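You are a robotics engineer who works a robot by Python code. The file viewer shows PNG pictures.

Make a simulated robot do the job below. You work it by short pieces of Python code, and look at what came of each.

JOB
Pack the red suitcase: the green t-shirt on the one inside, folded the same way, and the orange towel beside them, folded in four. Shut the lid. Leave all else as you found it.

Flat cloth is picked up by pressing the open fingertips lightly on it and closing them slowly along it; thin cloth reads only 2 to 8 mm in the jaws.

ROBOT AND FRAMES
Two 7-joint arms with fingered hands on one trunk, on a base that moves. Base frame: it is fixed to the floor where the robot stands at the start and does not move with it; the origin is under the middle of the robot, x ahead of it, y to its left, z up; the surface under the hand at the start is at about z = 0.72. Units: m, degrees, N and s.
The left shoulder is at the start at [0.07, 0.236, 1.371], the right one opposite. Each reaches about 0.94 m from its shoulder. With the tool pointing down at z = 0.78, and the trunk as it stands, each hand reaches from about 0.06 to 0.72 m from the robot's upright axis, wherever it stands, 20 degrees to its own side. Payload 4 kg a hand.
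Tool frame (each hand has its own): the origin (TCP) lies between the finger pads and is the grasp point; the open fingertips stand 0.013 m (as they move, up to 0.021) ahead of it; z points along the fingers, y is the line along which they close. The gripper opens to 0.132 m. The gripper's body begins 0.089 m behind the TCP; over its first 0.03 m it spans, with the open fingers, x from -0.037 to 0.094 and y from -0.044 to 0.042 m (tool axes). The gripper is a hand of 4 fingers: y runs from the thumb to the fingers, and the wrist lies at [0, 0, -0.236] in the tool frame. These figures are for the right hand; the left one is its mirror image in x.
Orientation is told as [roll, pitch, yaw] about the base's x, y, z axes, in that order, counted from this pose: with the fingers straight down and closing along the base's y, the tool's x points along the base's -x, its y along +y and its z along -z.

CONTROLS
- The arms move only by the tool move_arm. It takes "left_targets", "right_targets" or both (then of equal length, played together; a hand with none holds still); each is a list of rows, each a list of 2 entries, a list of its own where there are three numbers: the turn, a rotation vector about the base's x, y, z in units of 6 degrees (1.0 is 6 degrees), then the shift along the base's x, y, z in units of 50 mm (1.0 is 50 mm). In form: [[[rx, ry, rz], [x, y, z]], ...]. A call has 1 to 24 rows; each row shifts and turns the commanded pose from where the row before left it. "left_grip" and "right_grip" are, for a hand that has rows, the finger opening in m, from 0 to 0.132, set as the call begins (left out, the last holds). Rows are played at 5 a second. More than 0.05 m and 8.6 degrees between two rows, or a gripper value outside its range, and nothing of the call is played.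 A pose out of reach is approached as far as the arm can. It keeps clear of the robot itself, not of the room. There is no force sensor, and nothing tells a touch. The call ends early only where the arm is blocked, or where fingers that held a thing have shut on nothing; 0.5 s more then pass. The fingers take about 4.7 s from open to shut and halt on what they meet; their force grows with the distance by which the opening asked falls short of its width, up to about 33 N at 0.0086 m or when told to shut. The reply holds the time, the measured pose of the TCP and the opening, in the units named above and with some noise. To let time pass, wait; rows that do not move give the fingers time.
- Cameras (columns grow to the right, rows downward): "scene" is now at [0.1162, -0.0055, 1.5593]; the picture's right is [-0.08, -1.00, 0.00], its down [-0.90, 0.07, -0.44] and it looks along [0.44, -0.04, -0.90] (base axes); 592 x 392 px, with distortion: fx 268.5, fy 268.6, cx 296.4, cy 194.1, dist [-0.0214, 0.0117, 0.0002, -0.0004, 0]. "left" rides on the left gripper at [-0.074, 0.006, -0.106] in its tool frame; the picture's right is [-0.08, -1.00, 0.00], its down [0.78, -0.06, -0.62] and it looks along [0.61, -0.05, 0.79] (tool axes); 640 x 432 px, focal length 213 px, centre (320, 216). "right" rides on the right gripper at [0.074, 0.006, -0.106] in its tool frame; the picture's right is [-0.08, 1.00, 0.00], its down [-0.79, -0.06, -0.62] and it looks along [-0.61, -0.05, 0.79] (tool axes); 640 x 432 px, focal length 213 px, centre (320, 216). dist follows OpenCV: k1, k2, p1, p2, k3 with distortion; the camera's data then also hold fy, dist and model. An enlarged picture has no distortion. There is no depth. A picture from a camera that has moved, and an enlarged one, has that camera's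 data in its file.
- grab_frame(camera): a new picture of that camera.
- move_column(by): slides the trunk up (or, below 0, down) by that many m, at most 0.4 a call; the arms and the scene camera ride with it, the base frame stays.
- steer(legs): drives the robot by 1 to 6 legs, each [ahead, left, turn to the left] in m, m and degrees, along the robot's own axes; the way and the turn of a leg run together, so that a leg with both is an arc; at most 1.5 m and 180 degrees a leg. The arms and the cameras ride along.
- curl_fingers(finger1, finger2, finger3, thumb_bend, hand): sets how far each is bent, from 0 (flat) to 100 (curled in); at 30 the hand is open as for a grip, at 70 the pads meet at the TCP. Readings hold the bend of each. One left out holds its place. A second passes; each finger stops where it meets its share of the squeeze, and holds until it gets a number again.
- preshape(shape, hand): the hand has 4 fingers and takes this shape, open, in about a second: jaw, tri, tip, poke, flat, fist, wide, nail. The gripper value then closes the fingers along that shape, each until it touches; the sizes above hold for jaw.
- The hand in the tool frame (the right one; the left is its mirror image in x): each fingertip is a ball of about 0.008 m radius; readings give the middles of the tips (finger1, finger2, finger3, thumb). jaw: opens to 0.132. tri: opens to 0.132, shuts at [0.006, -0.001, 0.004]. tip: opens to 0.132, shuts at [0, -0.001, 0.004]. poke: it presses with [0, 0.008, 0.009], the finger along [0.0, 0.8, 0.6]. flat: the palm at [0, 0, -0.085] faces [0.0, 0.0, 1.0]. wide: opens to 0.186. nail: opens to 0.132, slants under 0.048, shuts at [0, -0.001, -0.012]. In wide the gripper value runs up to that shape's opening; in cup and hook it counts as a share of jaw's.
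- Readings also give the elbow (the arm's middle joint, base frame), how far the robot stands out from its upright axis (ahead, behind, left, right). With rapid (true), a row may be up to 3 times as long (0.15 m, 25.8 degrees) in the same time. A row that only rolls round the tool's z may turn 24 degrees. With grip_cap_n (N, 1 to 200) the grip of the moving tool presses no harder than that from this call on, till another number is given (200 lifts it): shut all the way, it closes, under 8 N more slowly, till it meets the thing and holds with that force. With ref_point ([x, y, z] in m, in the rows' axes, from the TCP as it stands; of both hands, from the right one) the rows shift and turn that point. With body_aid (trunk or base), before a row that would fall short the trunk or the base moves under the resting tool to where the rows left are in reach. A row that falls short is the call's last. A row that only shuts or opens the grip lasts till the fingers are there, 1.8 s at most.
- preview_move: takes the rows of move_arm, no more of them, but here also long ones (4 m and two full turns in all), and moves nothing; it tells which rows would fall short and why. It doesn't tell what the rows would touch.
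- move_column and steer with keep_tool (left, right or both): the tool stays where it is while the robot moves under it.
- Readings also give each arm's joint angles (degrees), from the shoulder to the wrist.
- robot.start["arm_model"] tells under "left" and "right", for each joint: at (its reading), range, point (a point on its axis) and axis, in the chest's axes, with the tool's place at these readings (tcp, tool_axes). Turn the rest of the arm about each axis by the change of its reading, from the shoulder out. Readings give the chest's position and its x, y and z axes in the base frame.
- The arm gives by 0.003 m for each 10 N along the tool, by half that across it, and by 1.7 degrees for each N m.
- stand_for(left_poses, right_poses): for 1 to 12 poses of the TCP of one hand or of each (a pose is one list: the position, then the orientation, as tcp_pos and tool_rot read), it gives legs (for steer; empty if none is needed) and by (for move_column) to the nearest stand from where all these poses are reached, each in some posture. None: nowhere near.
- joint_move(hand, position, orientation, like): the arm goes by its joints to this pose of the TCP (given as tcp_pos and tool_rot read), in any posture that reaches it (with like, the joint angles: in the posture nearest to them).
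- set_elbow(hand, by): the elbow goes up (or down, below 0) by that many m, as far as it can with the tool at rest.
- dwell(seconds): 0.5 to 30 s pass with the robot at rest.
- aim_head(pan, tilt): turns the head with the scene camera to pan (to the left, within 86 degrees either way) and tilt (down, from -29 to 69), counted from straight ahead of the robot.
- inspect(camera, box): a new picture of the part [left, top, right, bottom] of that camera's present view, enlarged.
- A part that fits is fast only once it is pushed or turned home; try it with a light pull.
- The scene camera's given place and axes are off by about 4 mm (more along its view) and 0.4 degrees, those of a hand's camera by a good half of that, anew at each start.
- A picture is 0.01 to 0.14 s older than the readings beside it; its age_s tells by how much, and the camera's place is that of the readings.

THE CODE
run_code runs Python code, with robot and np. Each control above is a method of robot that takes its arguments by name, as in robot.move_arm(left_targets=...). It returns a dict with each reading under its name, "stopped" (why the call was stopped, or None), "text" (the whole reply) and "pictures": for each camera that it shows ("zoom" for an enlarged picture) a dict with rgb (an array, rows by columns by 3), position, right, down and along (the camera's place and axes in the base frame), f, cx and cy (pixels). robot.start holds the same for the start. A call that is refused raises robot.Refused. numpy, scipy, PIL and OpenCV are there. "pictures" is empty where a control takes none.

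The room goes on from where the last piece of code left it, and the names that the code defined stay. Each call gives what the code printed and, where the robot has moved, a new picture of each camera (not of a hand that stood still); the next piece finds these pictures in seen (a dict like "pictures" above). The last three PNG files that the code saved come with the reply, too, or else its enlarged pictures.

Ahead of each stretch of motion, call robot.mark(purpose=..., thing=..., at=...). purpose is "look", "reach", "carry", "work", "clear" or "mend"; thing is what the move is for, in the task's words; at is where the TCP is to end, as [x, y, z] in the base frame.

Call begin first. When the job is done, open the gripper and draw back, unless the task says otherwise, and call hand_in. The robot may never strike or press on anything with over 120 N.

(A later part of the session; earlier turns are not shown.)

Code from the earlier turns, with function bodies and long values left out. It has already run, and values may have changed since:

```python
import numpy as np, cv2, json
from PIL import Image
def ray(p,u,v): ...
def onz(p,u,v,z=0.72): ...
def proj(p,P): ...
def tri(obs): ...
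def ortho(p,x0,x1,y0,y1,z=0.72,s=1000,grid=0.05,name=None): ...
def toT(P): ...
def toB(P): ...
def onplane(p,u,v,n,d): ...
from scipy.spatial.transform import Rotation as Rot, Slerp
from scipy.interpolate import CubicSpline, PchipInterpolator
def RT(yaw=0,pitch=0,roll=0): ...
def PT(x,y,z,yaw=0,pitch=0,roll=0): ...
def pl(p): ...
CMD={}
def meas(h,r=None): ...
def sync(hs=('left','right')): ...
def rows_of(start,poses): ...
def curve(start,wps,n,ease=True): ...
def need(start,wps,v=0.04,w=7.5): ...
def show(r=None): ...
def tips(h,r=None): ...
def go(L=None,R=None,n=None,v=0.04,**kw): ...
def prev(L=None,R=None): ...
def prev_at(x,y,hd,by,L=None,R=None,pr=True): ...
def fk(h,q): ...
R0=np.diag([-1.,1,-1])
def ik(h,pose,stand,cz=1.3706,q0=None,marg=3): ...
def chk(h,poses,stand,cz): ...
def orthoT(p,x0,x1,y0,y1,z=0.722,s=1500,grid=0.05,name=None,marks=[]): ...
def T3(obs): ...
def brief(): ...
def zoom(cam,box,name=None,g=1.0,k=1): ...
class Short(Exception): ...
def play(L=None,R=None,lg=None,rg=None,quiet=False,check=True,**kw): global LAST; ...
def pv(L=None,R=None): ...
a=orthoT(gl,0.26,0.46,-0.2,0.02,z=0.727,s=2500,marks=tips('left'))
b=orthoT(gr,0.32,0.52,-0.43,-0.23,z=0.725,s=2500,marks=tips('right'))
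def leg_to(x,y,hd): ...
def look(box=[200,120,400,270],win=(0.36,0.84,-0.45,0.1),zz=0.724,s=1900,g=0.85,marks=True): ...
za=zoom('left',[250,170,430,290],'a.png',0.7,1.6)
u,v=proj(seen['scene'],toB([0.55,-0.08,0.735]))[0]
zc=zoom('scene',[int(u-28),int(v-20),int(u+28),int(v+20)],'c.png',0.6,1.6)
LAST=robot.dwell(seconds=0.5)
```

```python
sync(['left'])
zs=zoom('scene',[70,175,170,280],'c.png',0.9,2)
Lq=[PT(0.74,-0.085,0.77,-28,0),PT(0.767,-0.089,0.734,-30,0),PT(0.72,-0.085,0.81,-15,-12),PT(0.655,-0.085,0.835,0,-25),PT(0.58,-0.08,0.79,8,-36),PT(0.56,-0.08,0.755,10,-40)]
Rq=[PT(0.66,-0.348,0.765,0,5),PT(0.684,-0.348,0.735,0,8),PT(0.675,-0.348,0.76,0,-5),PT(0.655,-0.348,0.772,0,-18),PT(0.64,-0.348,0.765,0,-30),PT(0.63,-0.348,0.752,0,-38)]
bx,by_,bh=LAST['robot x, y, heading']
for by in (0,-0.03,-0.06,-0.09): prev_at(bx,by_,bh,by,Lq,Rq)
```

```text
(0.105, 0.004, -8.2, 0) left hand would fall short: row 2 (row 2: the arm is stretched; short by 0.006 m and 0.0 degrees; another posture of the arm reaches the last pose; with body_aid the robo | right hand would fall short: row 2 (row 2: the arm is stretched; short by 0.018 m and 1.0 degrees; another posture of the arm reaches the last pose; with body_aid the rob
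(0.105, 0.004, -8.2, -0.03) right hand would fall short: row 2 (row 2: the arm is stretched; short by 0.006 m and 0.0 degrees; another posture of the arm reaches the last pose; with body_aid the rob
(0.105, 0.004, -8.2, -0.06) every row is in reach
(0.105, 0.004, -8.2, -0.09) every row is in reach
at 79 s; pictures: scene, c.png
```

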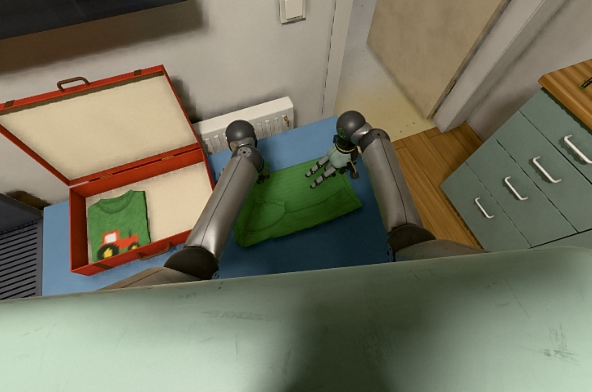

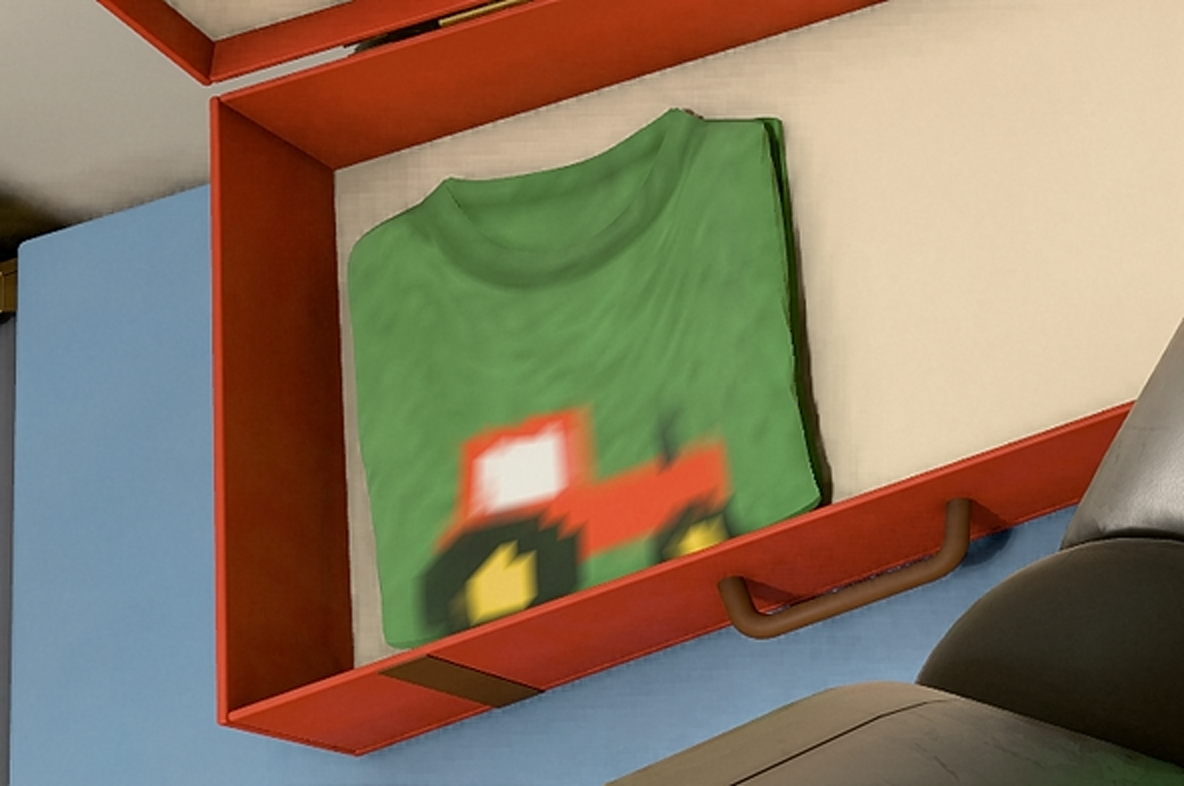

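```python
for n,(u,v) in dict(shL=(350,250),nL=(448,179),nR=(678,109),shR=(780,120),botR=(822,500),botL=(386,642)).items():
    print(n,toT(onz(zs,u/2,v/2,0.74)))
robot.mark(purpose='reach',thing='green t-shirt, far cuff and far hem corner',at=[float(v) for v in toB([0.767,-0.089,0.735])])
LAST=robot.move_column(by=-0.07,keep_tool='both'); sync()
go(L=[PT(0.73,-0.085,0.775,-28,0),PT(0.765,-0.089,0.757,-32,0,1.5)],R=[PT(0.655,-0.348,0.77,0,4),PT(0.682,-0.346,0.757,0,6,2)],lg=0.042,rg=0.04,n=8)
gl=seen['left'] if False else LAST['pictures']['left']; gr=LAST['pictures']['right']
a=orthoT(gl,0.66,0.86,-0.2,0.02,z=0.724,s=2500,marks=tips('left')); b=orthoT(gr,0.58,0.78,-0.43,-0.23,z=0.724,s=2500,marks=tips('right'))
Image.fromarray((255*(np.hstack([a[:499],b[:499]])/255)**0.7).astype(np.uint8)).save('o2.png')
```

```text
shL [0.7801 0.4661 0.74  ]
nL [0.8006 0.4238 0.74  ]
nR [0.7997 0.3238 0.74  ]
shR [0.7772 0.2812 0.74  ]
botR [0.5904 0.2879 0.74  ]
botL [0.5942 0.4598 0.74  ]
t 82.5 stopped None base [0.1048, 0.0042, -8.2] chest z 1.2905
  left T [ 0.7657 -0.0892  0.7561] rpy [  1.4  -0.2 -31.9] err mm [ 0.7 -0.1 -0.9] w 0.0407 bend [1.0, 57.0, 2.0, 58.0] q [37.2, -8.6, -12.4, 50.4, 17.5, -87.8, 72.1]
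  right T [ 0.6821 -0.3466  0.7558] rpy [ 1.8  5.9 -0.2] err mm [ 0.2 -0.5 -1.2] w 0.0391 bend [1.0, 58.0, 2.0, 58.0] q [42.9, -2.8, -2.0, 41.6, -29.8, -90.5, -72.9]
Traceback (most recent call last):
  File "code42", line 7, in <module>
    gl=seen['left'] if False else LAST['pictures']['left']; gr=LAST['pictures']['right']
                                  ~~~~~~~~~~~~~~~~^^^^^^^^
KeyError: 'left'
at 82 s; pictures: scene, right, left
```

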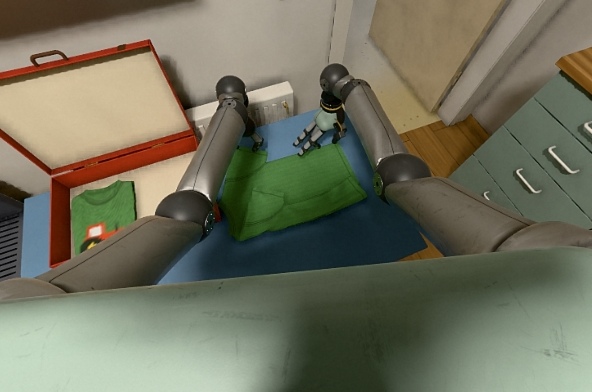

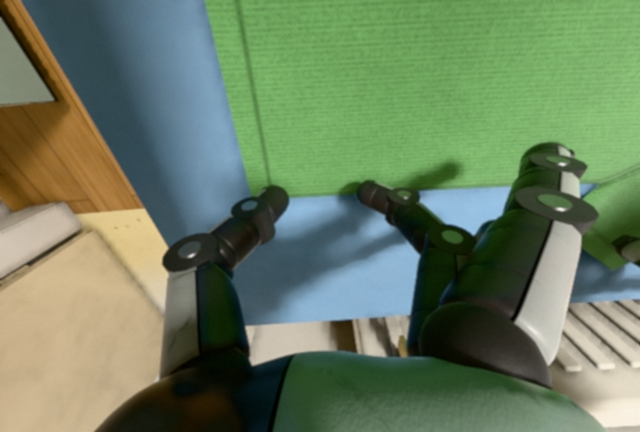

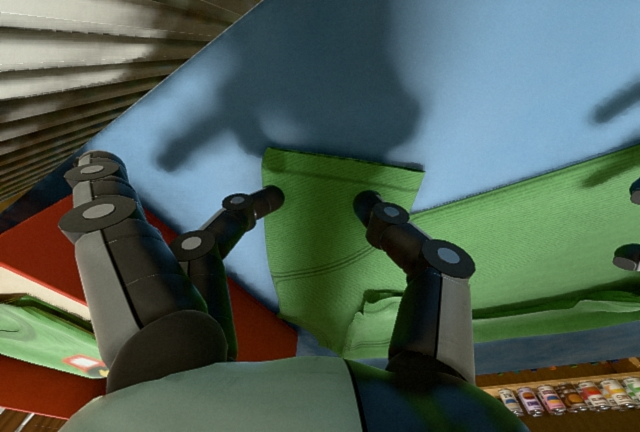

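```python
def hands(wl,wr,zz=0.724,s=2500,name='o2.png',g=0.7):
    ims=[]
    for h,w in (('left',wl),('right',wr)):
        if w is None: continue
        p=robot.grab_frame(camera=h)['pictures'][h]
        ims.append(orthoT(p,w[0]-0.1,w[0]+0.1,w[1]-0.11,w[1]+0.11,z=zz,s=s,marks=tips(h))[:int(0.2*s)-1])
    Image.fromarray((255*(np.hstack(ims)/255)**g).astype(np.uint8)).save(name)
hands((0.76,-0.09),(0.68,-0.34))
```

```text
at 82 s; pictures: o2.png
```

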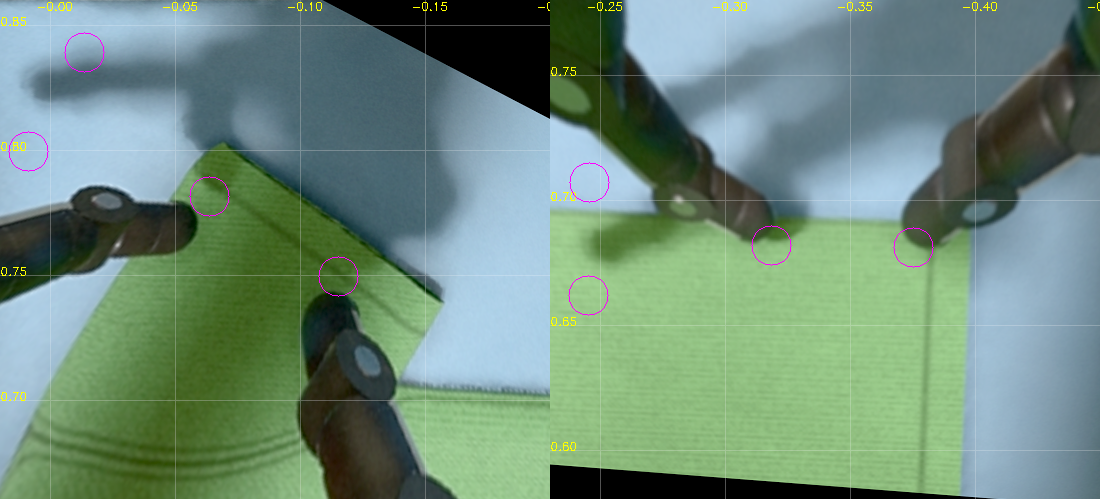

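```python
go(L=[PT(0.769,-0.093,0.745,-34,0,1.5),PT(0.769,-0.093,0.7345,-34,0,1.5)],R=[PT(0.683,-0.355,0.746,0,6,2),PT(0.683,-0.355,0.735,0,6,2)],n=4,quiet=True); brief()
def press(target=2.2,hs=('left','right')):
    for k in range(3):
        d={h:target/1000-(meas(h)[0][2]-CMD[h][0][2]) for h in hs}
        if all(v<0.0012 for v in d.values()): break
        P={h:[(CMD[h][0]-np.array([0,0,max(0,min(d[h]+0.0005,0.003))]),CMD[h][1])] for h in hs}
        play(P.get('left'),P.get('right'),quiet=True); brief()
press()
robot.mark(purpose='work',thing='green t-shirt: fold the far side in',at=[float(v) for v in toB([0.57,-0.08,0.755])])
Lp=[CMD['left']]*9
Rp=[(CMD['right'][0]+toB([0,0.012*min(1,(i+1)/7),0]),CMD['right'][1]) for i in range(9)]
play(Lp,Rp,lg=0.0,rg=0.0,grip_cap_n=10,quiet=True); brief(); show()
zoom('left',[240,110,440,250],'a.png',0.65,1.4); zoom('right',[240,110,440,250],'b.png',0.65,1.4);
```

```text
83.8  | l cmd z 0.7345 dz 3.8 tipz [-11.6   5.3 -11.9   4.6] tipy [103.2  29.6 101.3 -30.6] w 0.0412 | r cmd z 0.7350 dz 3.1 tipz [-11.9   5.3 -11.2   3. ] tipy [101.4  28.  101.2 -28.1] w 0.0398
86.1  | l cmd z 0.7345 dz 4.4 tipz [-11.6   6.4 -11.9   3.8] tipy [103.2   3.6 101.3 -15.7] w 0.0002 | r cmd z 0.7350 dz 3.3 tipz [-11.2   6.2  -7.8   2.6] tipy [101.    4.8  98.5 -12.7] w 0.0002
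t 86.1 stopped None base [0.1048, 0.0042, -8.2] chest z 1.2905
  left T [ 0.7701 -0.095   0.7389] rpy [  1.2  -0.3 -33.8] err mm [ 1.4 -1.8  4.4] w 0.0002 bend [1.0, 71.0, 2.0, 67.0] q [39.9, -9.7, -10.3, 42.7, 15.3, -82.7, 71.6]
  right T [ 0.6854 -0.3433  0.7383] rpy [ 1.6  5.6 -0.1] err mm [2.4 0.  3.3] w 0.0002 bend [4.0, 71.0, 4.0, 67.0] q [45.1, -2.5, -5.0, 34.8, -27.2, -85.2, -74.0]
at 86 s; pictures: scene, right, left, a.png, b.png
```

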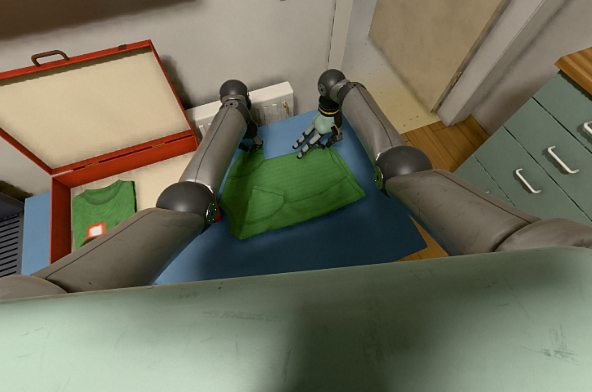

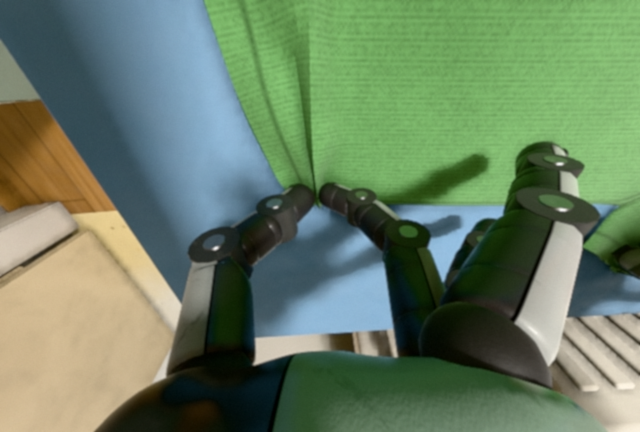

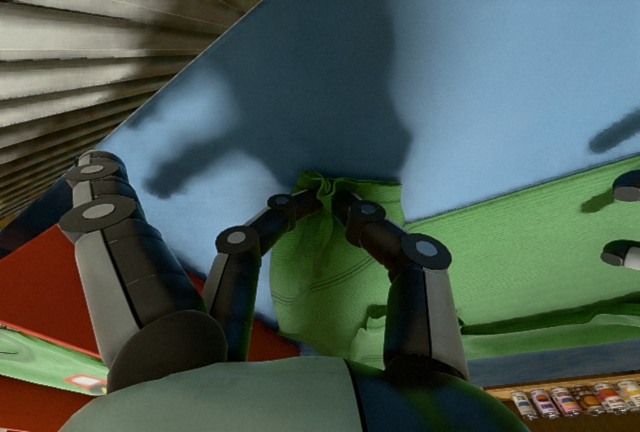

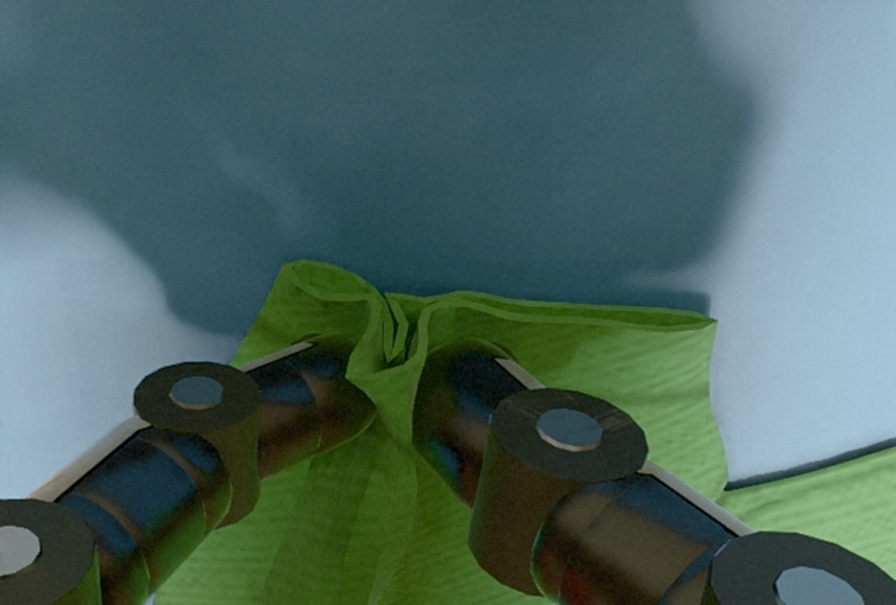

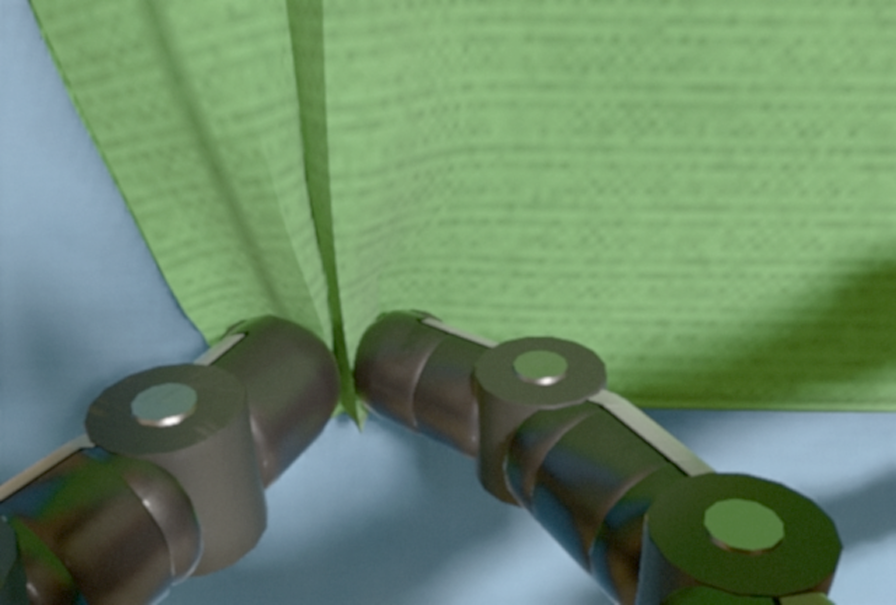

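```python
def both(Lw,Rw,n,**kw):
    "waypoints of both hands kept in step"
    def cv(start,wps):
        ps=[start]+list(wps); s=np.linspace(0,1,len(ps)); t=np.arange(1,n+1)/n; t=np.clip(0.6*t+0.4*(0.5-0.5*np.cos(np.pi*t)),0,1)
        f=PchipInterpolator(s,np.array([p[0] for p in ps])); sl=Slerp(s,Rot.concatenate([p[1] for p in ps]))
        return [(f(a),sl(a)) for a in t]
    return play(cv(CMD['left'],Lw) if Lw else None,cv(CMD['right'],Rw) if Rw else None,**kw)
both([PT(0.755,-0.092,0.772,-30,-5),PT(0.715,-0.089,0.812,-20,-13),PT(0.665,-0.086,0.830,-8,-22),PT(0.622,-0.083,0.812,2,-30),PT(0.595,-0.081,0.785,8,-36),PT(0.584,-0.08,0.763,10,-40)],
     [PT(0.682,-0.343,0.748,0,1,1),PT(0.676,-0.344,0.760,0,-7),PT(0.666,-0.345,0.767,0,-16),PT(0.656,-0.346,0.767,0,-25),PT(0.647,-0.347,0.763,0,-32),PT(0.641,-0.348,0.757,0,-37)],20)
z=look(box=[195,110,395,260])
```

```text
t 90.7 stopped None base [0.1049, 0.0042, -8.2] chest z 1.2904
  left T [ 0.5842 -0.08    0.7632] rpy [ -0.3 -39.9  10. ] err mm [0.2 0.  0.2] w 0.0 bend [27.0, 71.0, 27.0, 67.0] q [43.3, 18.2, -107.4, 96.3, 61.1, -95.8, 155.6]
  right T [ 0.641  -0.3477  0.7565] rpy [  0.4 -37.1  -0.4] err mm [-0.   0.3 -0.5] w 0.0 bend [27.0, 71.0, 27.0, 68.0] q [4.5, 11.6, -10.1, 92.8, -24.5, -54.4, -67.4]
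at 91 s; pictures: scene, right, left, o1.png
```

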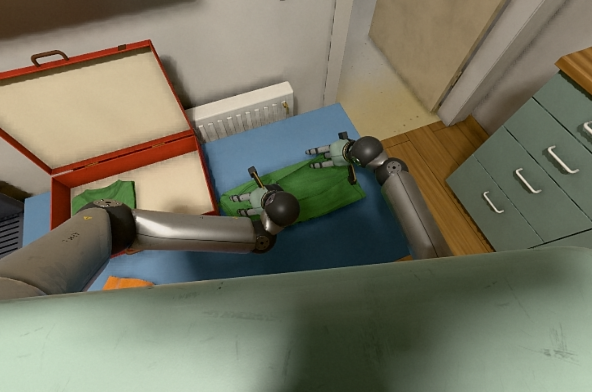

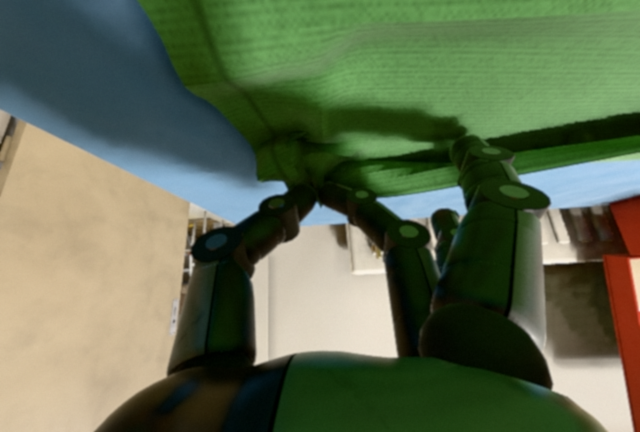

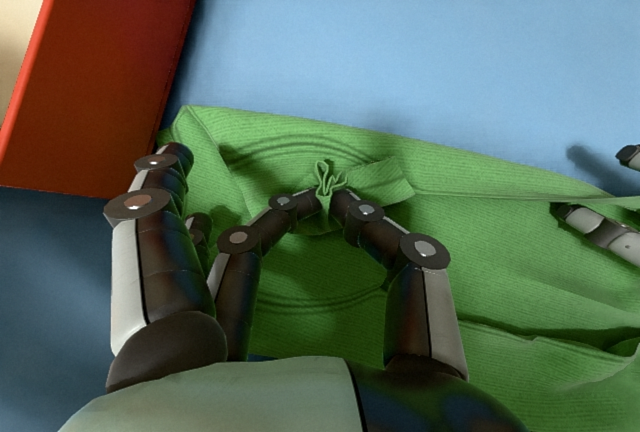

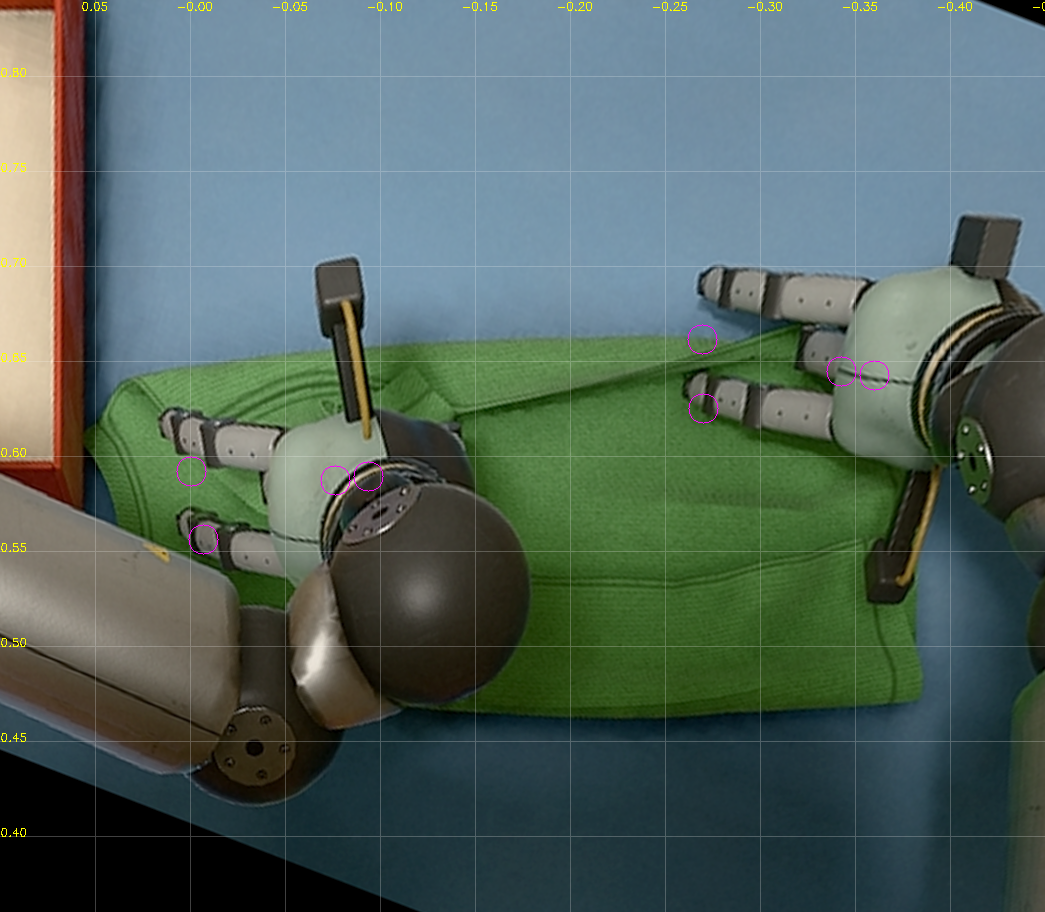

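```python
zr=zoom('right',[170,60,450,240],'b.png',0.6,1.7)
print([toT(onz(zr,u/1.7,v/1.7,0.726)) for u,v in [(340,465),(330,380)]])
```

```text
[array([ 0.6578, -0.3922,  0.726 ]), array([ 0.6296, -0.3837,  0.726 ])]
at 91 s; pictures: b.png
```

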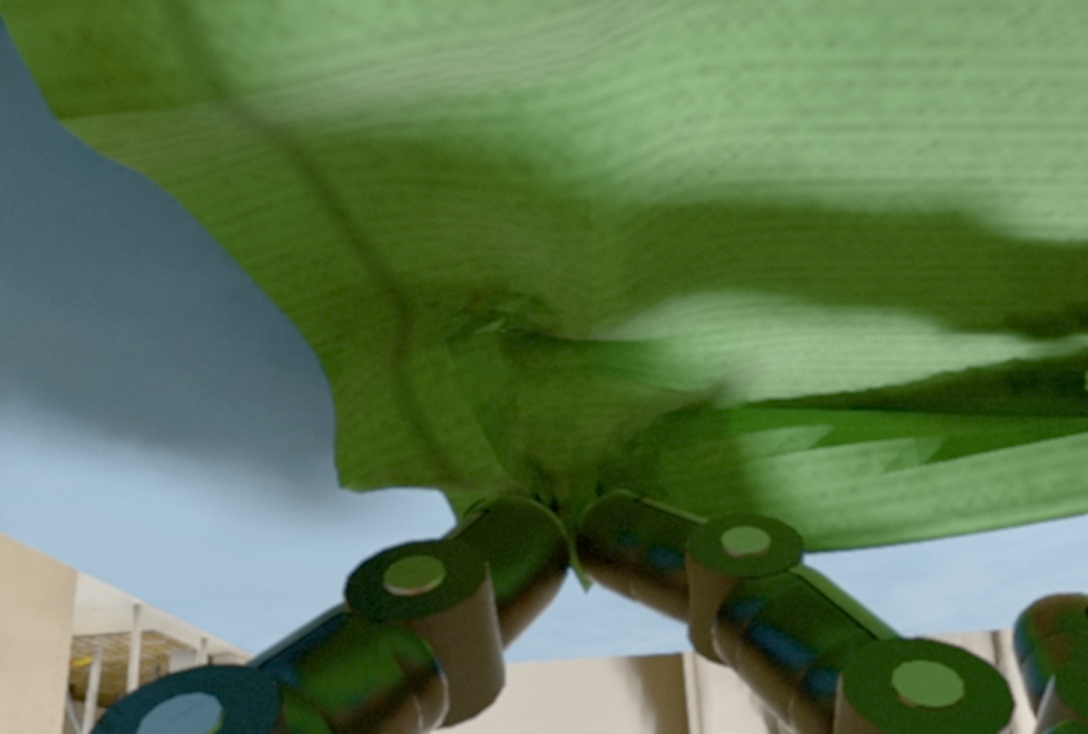

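```python
both([PT(0.58,-0.081,0.763,10,-40),PT(0.577,-0.083,0.760,10,-40),PT(0.575,-0.085,0.756,10,-40)],
     [PT(0.643,-0.350,0.777,0,-40),PT(0.624,-0.353,0.774,0,-42),PT(0.612,-0.355,0.760,0,-42)],9)
z=look(box=[195,110,395,260]); zr=zoom('right',[170,60,520,260],'b.png',0.6,1.7)
```

```text
t 92.8 stopped None base [0.1049, 0.0042, -8.2] chest z 1.2904
  left T [ 0.5751 -0.0855  0.7561] rpy [ -0.3 -39.9  10. ] err mm [ 0.2 -0.5  0.1] w 0.0 bend [27.0, 71.0, 27.0, 67.0] q [43.0, 16.7, -108.7, 95.2, 61.3, -96.0, 156.7]
  right T [ 0.6117 -0.3556  0.7593] rpy [  0.3 -42.   -0.3] err mm [-0.2 -0.7 -0.7] w 0.0 bend [27.0, 71.0, 27.0, 68.0] q [-2.5, 14.9, -9.3, 98.6, -22.1, -47.9, -67.8]
at 93 s; pictures: scene, right, left, o1.png, b.png
```

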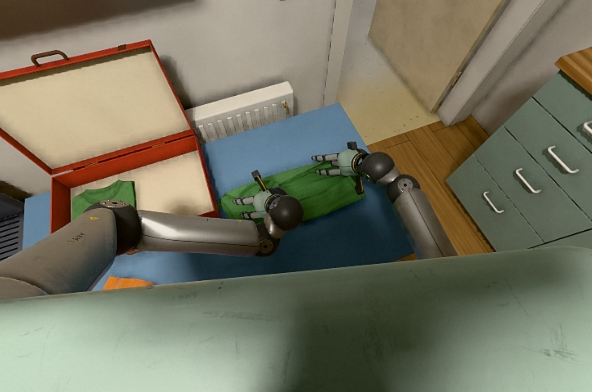

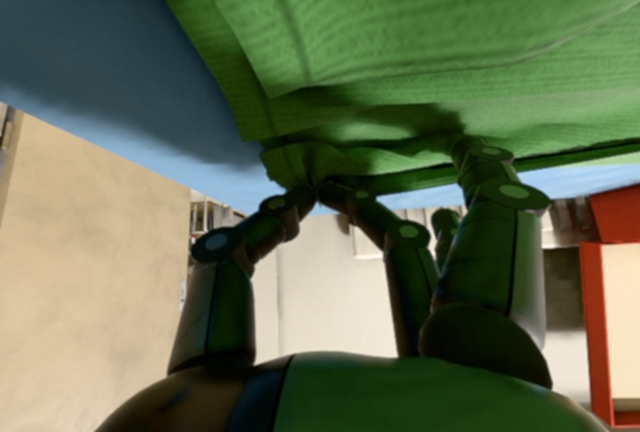

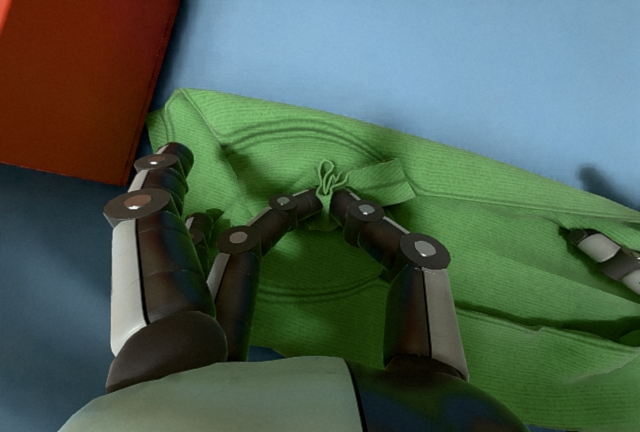

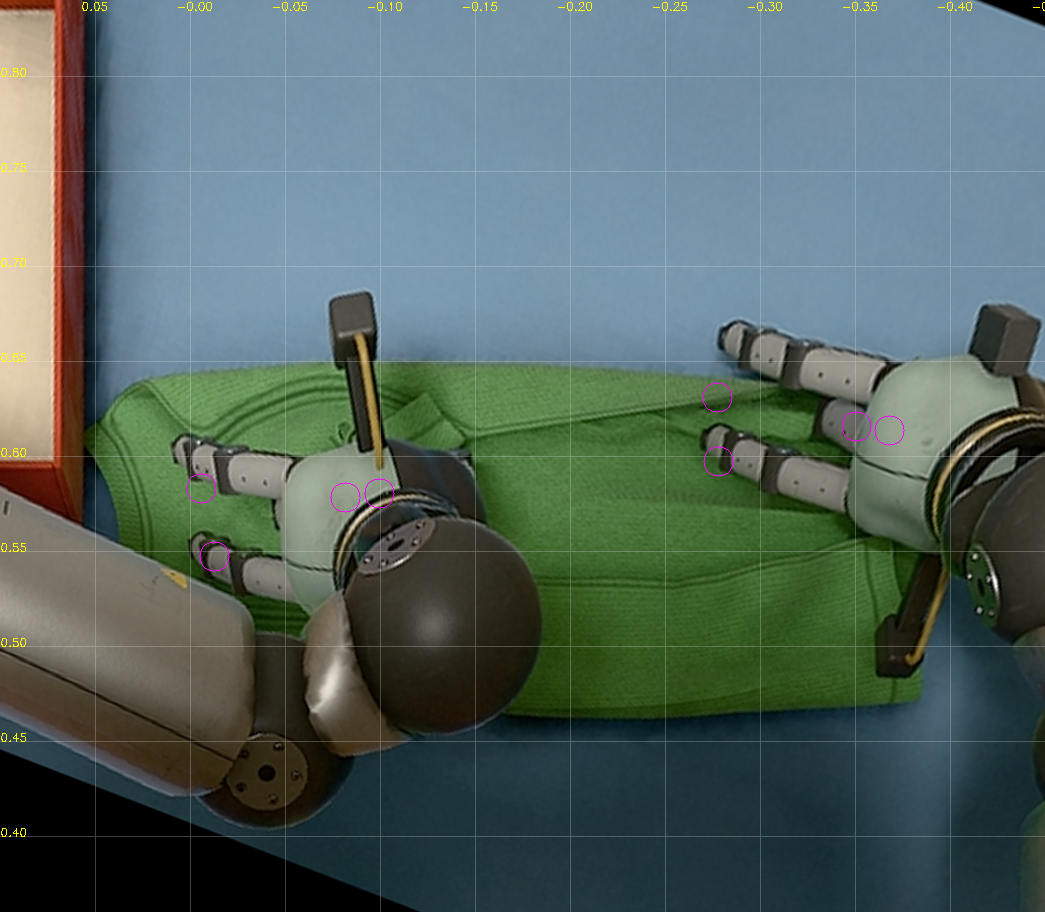

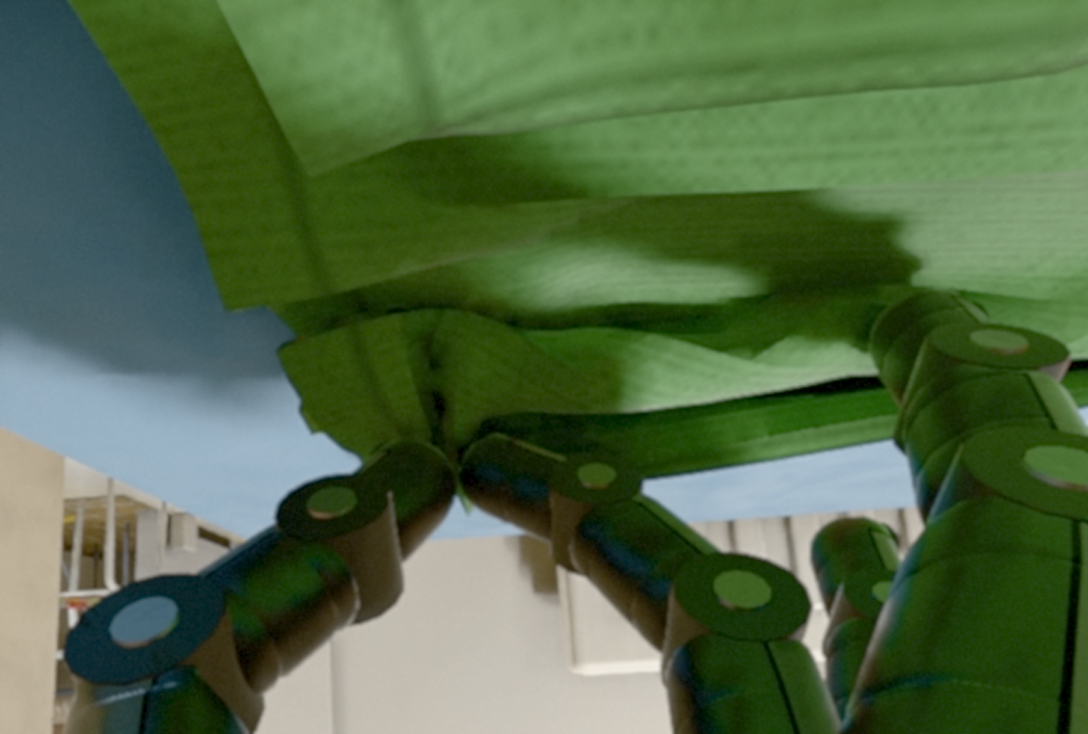

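```python
robot.mark(purpose='clear',thing='green t-shirt, far side',at=[float(v) for v in toB([0.625,-0.085,0.79])])
Lp=[CMD['left']]*5+curve(CMD['left'],[PT(0.578,-0.085,0.785,8,-34),PT(0.62,-0.085,0.795,4,-20)],8)
Rp=[CMD['right']]*5+curve(CMD['right'],[PT(0.615,-0.355,0.782,0,-33),PT(0.655,-0.355,0.785,0,-18)],8)
play(Lp,Rp,lg=0.04,rg=0.04)
z=look(box=[195,110,395,260]); zr=zoom('right',[170,40,520,240],'b.png',0.7,1.5); zl=zoom('left',[170,100,520,330],'a.png',0.8,1.5)
```

```text
t 96.8 stopped None base [0.1048, 0.0042, -8.2] chest z 1.2898
  left T [ 0.6201 -0.0852  0.7947] rpy [ -0.3 -20.1   4.2] err mm [ 0.1 -0.2 -0.3] w 0.0409 bend [1.0, 58.0, 1.0, 58.0] q [21.0, 13.2, -57.9, 98.2, 54.2, -96.1, 113.1]
  right T [ 0.6552 -0.3552  0.7848] rpy [ -0.2 -18.2  -0.2] err mm [ 0.2 -0.1 -0.2] w 0.0394 bend [1.0, 58.0, 1.0, 58.0] q [19.6, 1.2, 0.9, 82.3, -46.2, -81.7, -60.5]
at 97 s; pictures: scene, right, left, o1.png, b.png, a.png
```

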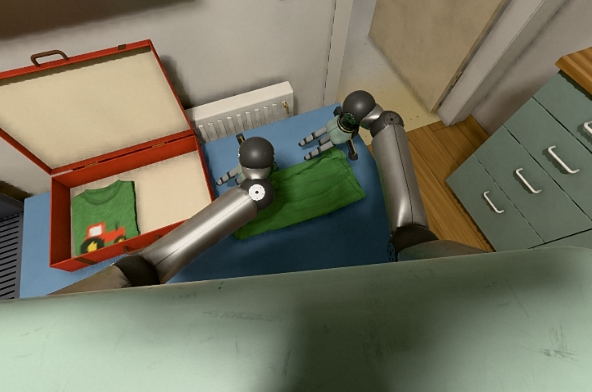

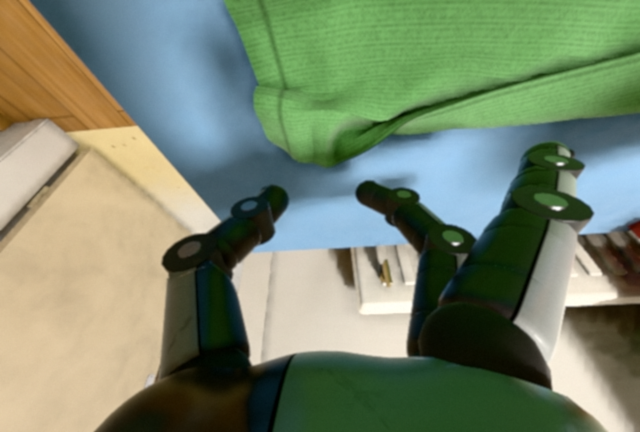

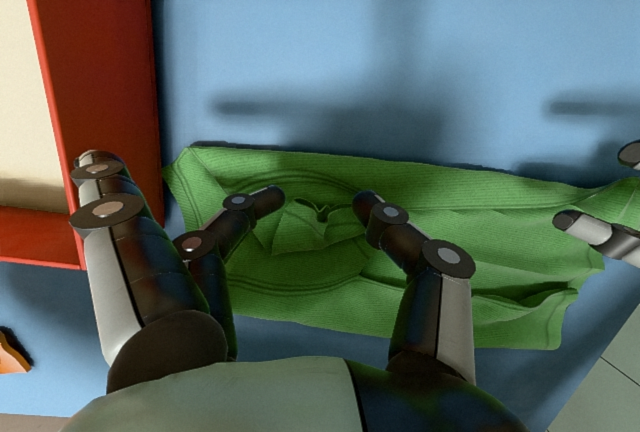

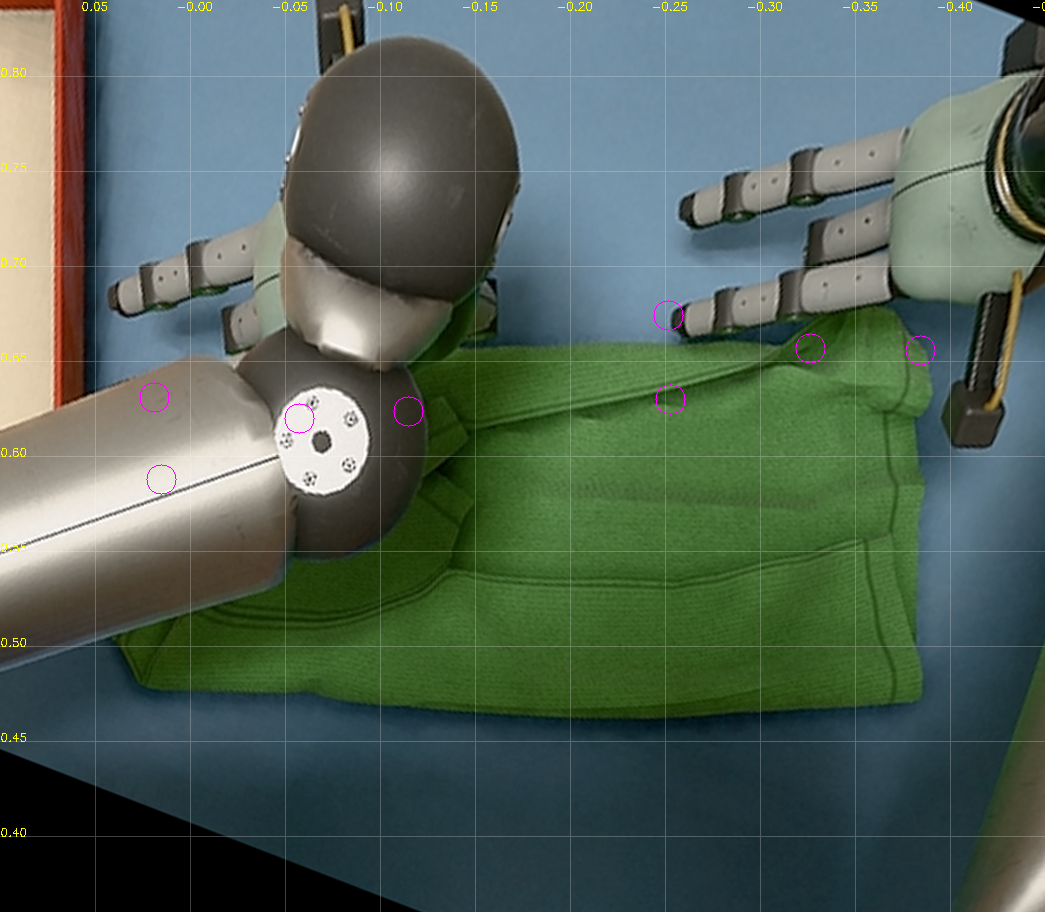

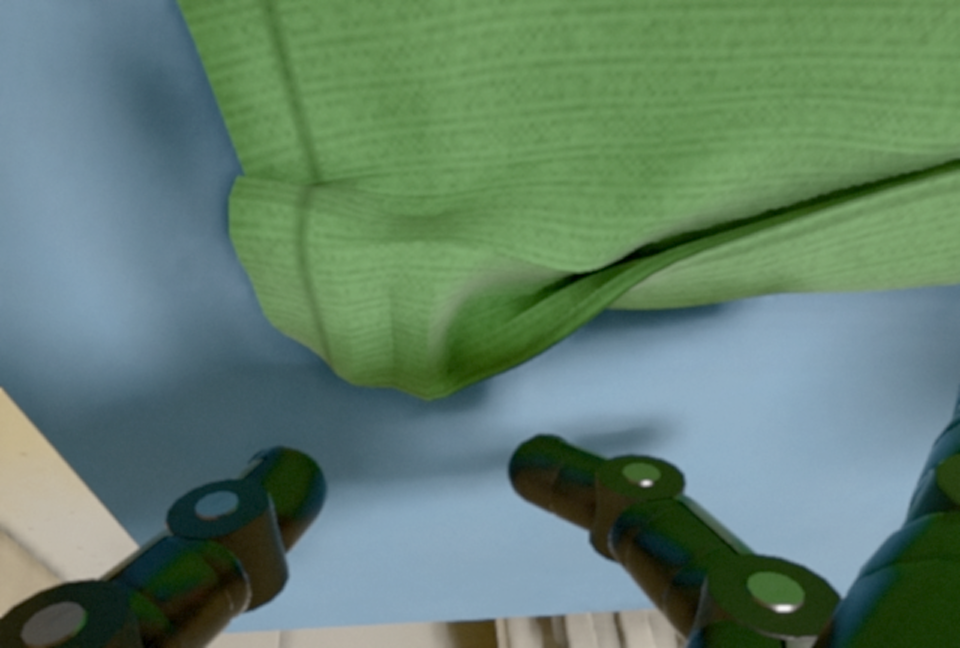

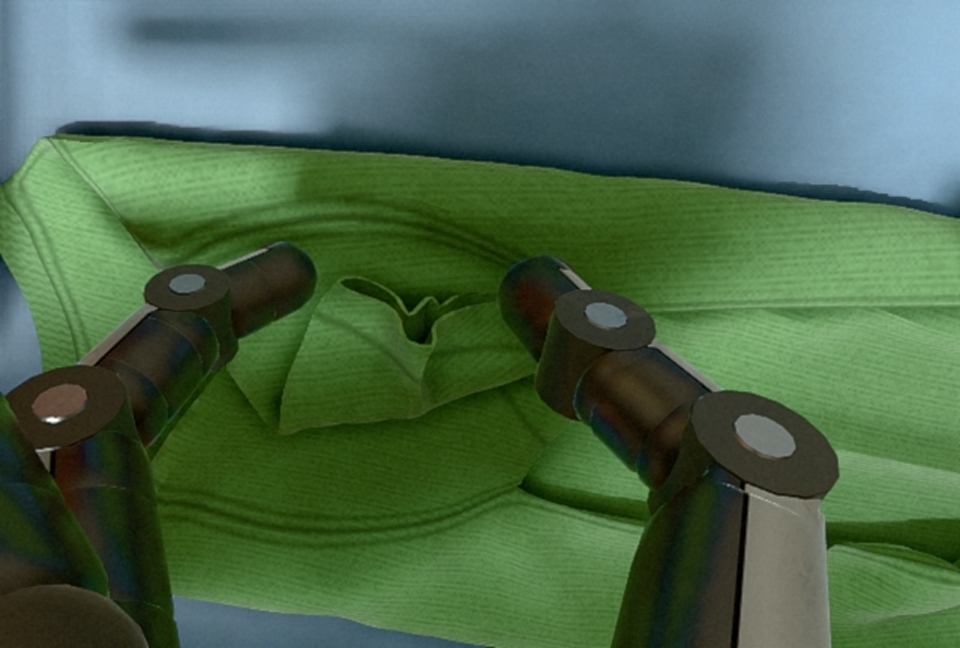

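```python
robot.mark(purpose='work',thing='green t-shirt: smooth the far cuff and hem corner flat',at=[float(v) for v in toB([0.49,-0.075,0.752])])
both([PT(0.632,-0.083,0.78,4,-12),PT(0.632,-0.082,0.758,4,-8)],[PT(0.70,-0.350,0.768,0,-10),PT(0.705,-0.347,0.740,0,-6)],7,lg=0.014,rg=0.014,quiet=True); brief()
both([PT(0.595,-0.081,0.757,5,-8),PT(0.555,-0.079,0.755,7,-8),PT(0.52,-0.077,0.752,9,-8),PT(0.49,-0.075,0.751,10,-8),PT(0.465,-0.075,0.778,10,-8)],
     [PT(0.675,-0.347,0.741,0,-6),PT(0.648,-0.347,0.748,0,-6),PT(0.615,-0.348,0.749,0,-6),PT(0.585,-0.349,0.747,0,-6),PT(0.565,-0.352,0.778,0,-6)],17)
z=look(box=[195,110,395,260])
```

```text
99.3  | l cmd z 0.7580 dz -0.6 tipz [-10.    4.4 -12.1   3.4] tipy [ 99.4  13.9 101.4 -17. ] w 0.0140 | r cmd z 0.7400 dz -0.9 tipz [-11.    4.4 -12.2   3.4] tipy [101.3  15.1 101.5 -16.9] w 0.0140
t 103.3 stopped None base [0.1048, 0.0042, -8.2] chest z 1.2897
  left T [ 0.4653 -0.0752  0.7778] rpy [-0.2 -8.3 10.4] err mm [ 0.4 -0.2 -0.2] w 0.014 bend [2.0, 66.0, 1.0, 66.0] q [18.0, 19.1, -73.2, 111.7, 56.7, -107.3, 133.7]
  right T [ 0.5636 -0.352   0.7776] rpy [-0.1 -6.2 -0.3] err mm [-1.4 -0.2 -0.4] w 0.014 bend [2.0, 66.0, 1.0, 66.0] q [13.6, -9.2, 14.5, 91.2, -54.6, -101.3, -65.3]
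at 103 s; pictures: scene, right, left, o1.png
```

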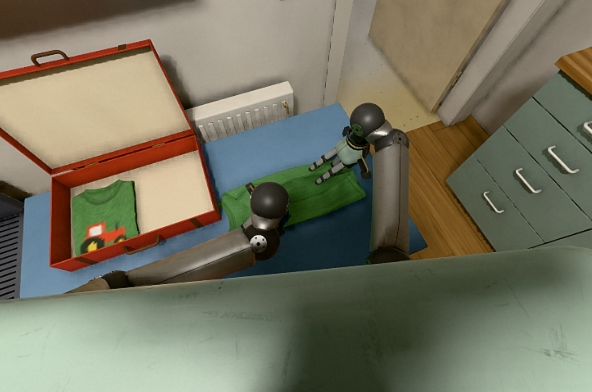

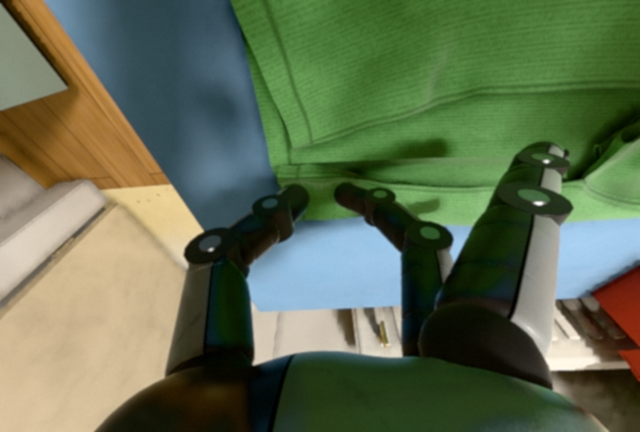

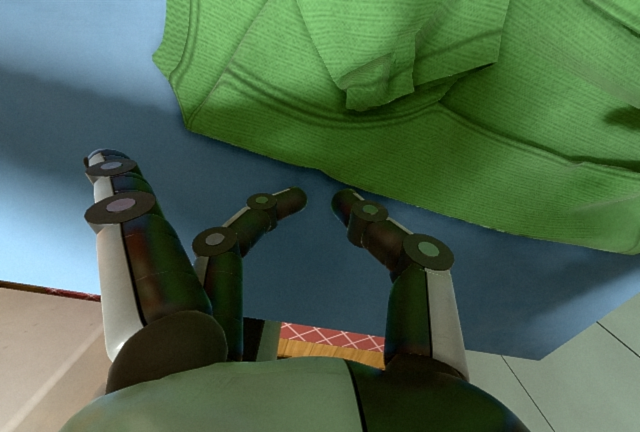

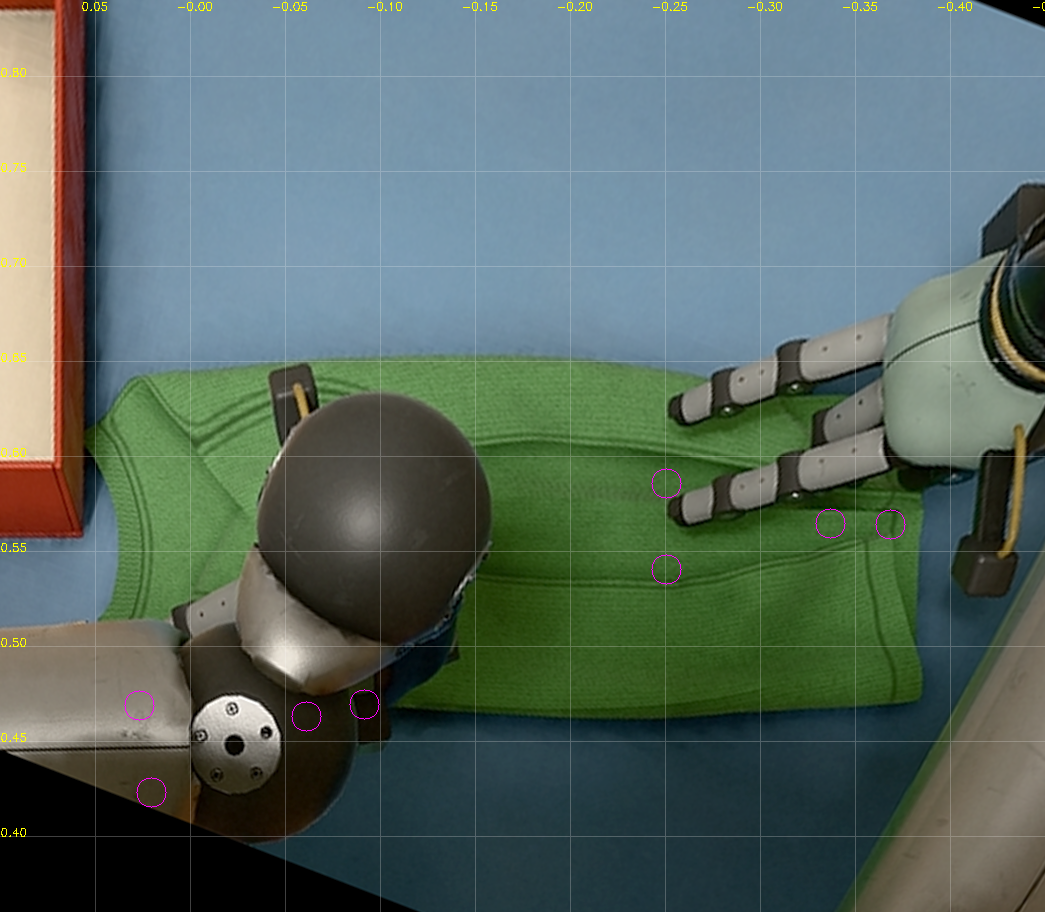

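```python
hands((0.55,-0.05),(0.56,-0.33),zz=0.728)
Rq=[PT(0.568,-0.375,0.78,-60,-15),PT(0.568,-0.375,0.738,-90,-28),PT(0.568,-0.41,0.75,-90,-28),PT(0.57,-0.35,0.84,-90,-20),PT(0.573,-0.22,0.90,-90,-10),PT(0.576,-0.10,0.84,-90,0),PT(0.578,-0.04,0.765,-90,10),PT(0.578,0.0,0.76,-90,0)]
Lq=[PT(0.45,0.1,0.84,-60,0)]+[PT(0.42,0.25,0.85,-140,0)]*7
print(pv(Lq,Rq))
for p in Rq[1:3]: print((p[1].as_matrix()@R0)[:,2],(p[1].as_matrix()@R0)[:,0])
```

```text
right hand would fall short: row 5, 6, 7, 8 (row 5: joint 6 at its end (1 is at the shoulder); short by 0.111 m and 8.0 degrees; another posture of th
[ 0.0661 -0.4648 -0.8829] [-0.1244  0.8741 -0.4695]
[ 0.0661 -0.4648 -0.8829] [-0.1244  0.8741 -0.4695]
at 103 s; pictures: scene, o2.png
```

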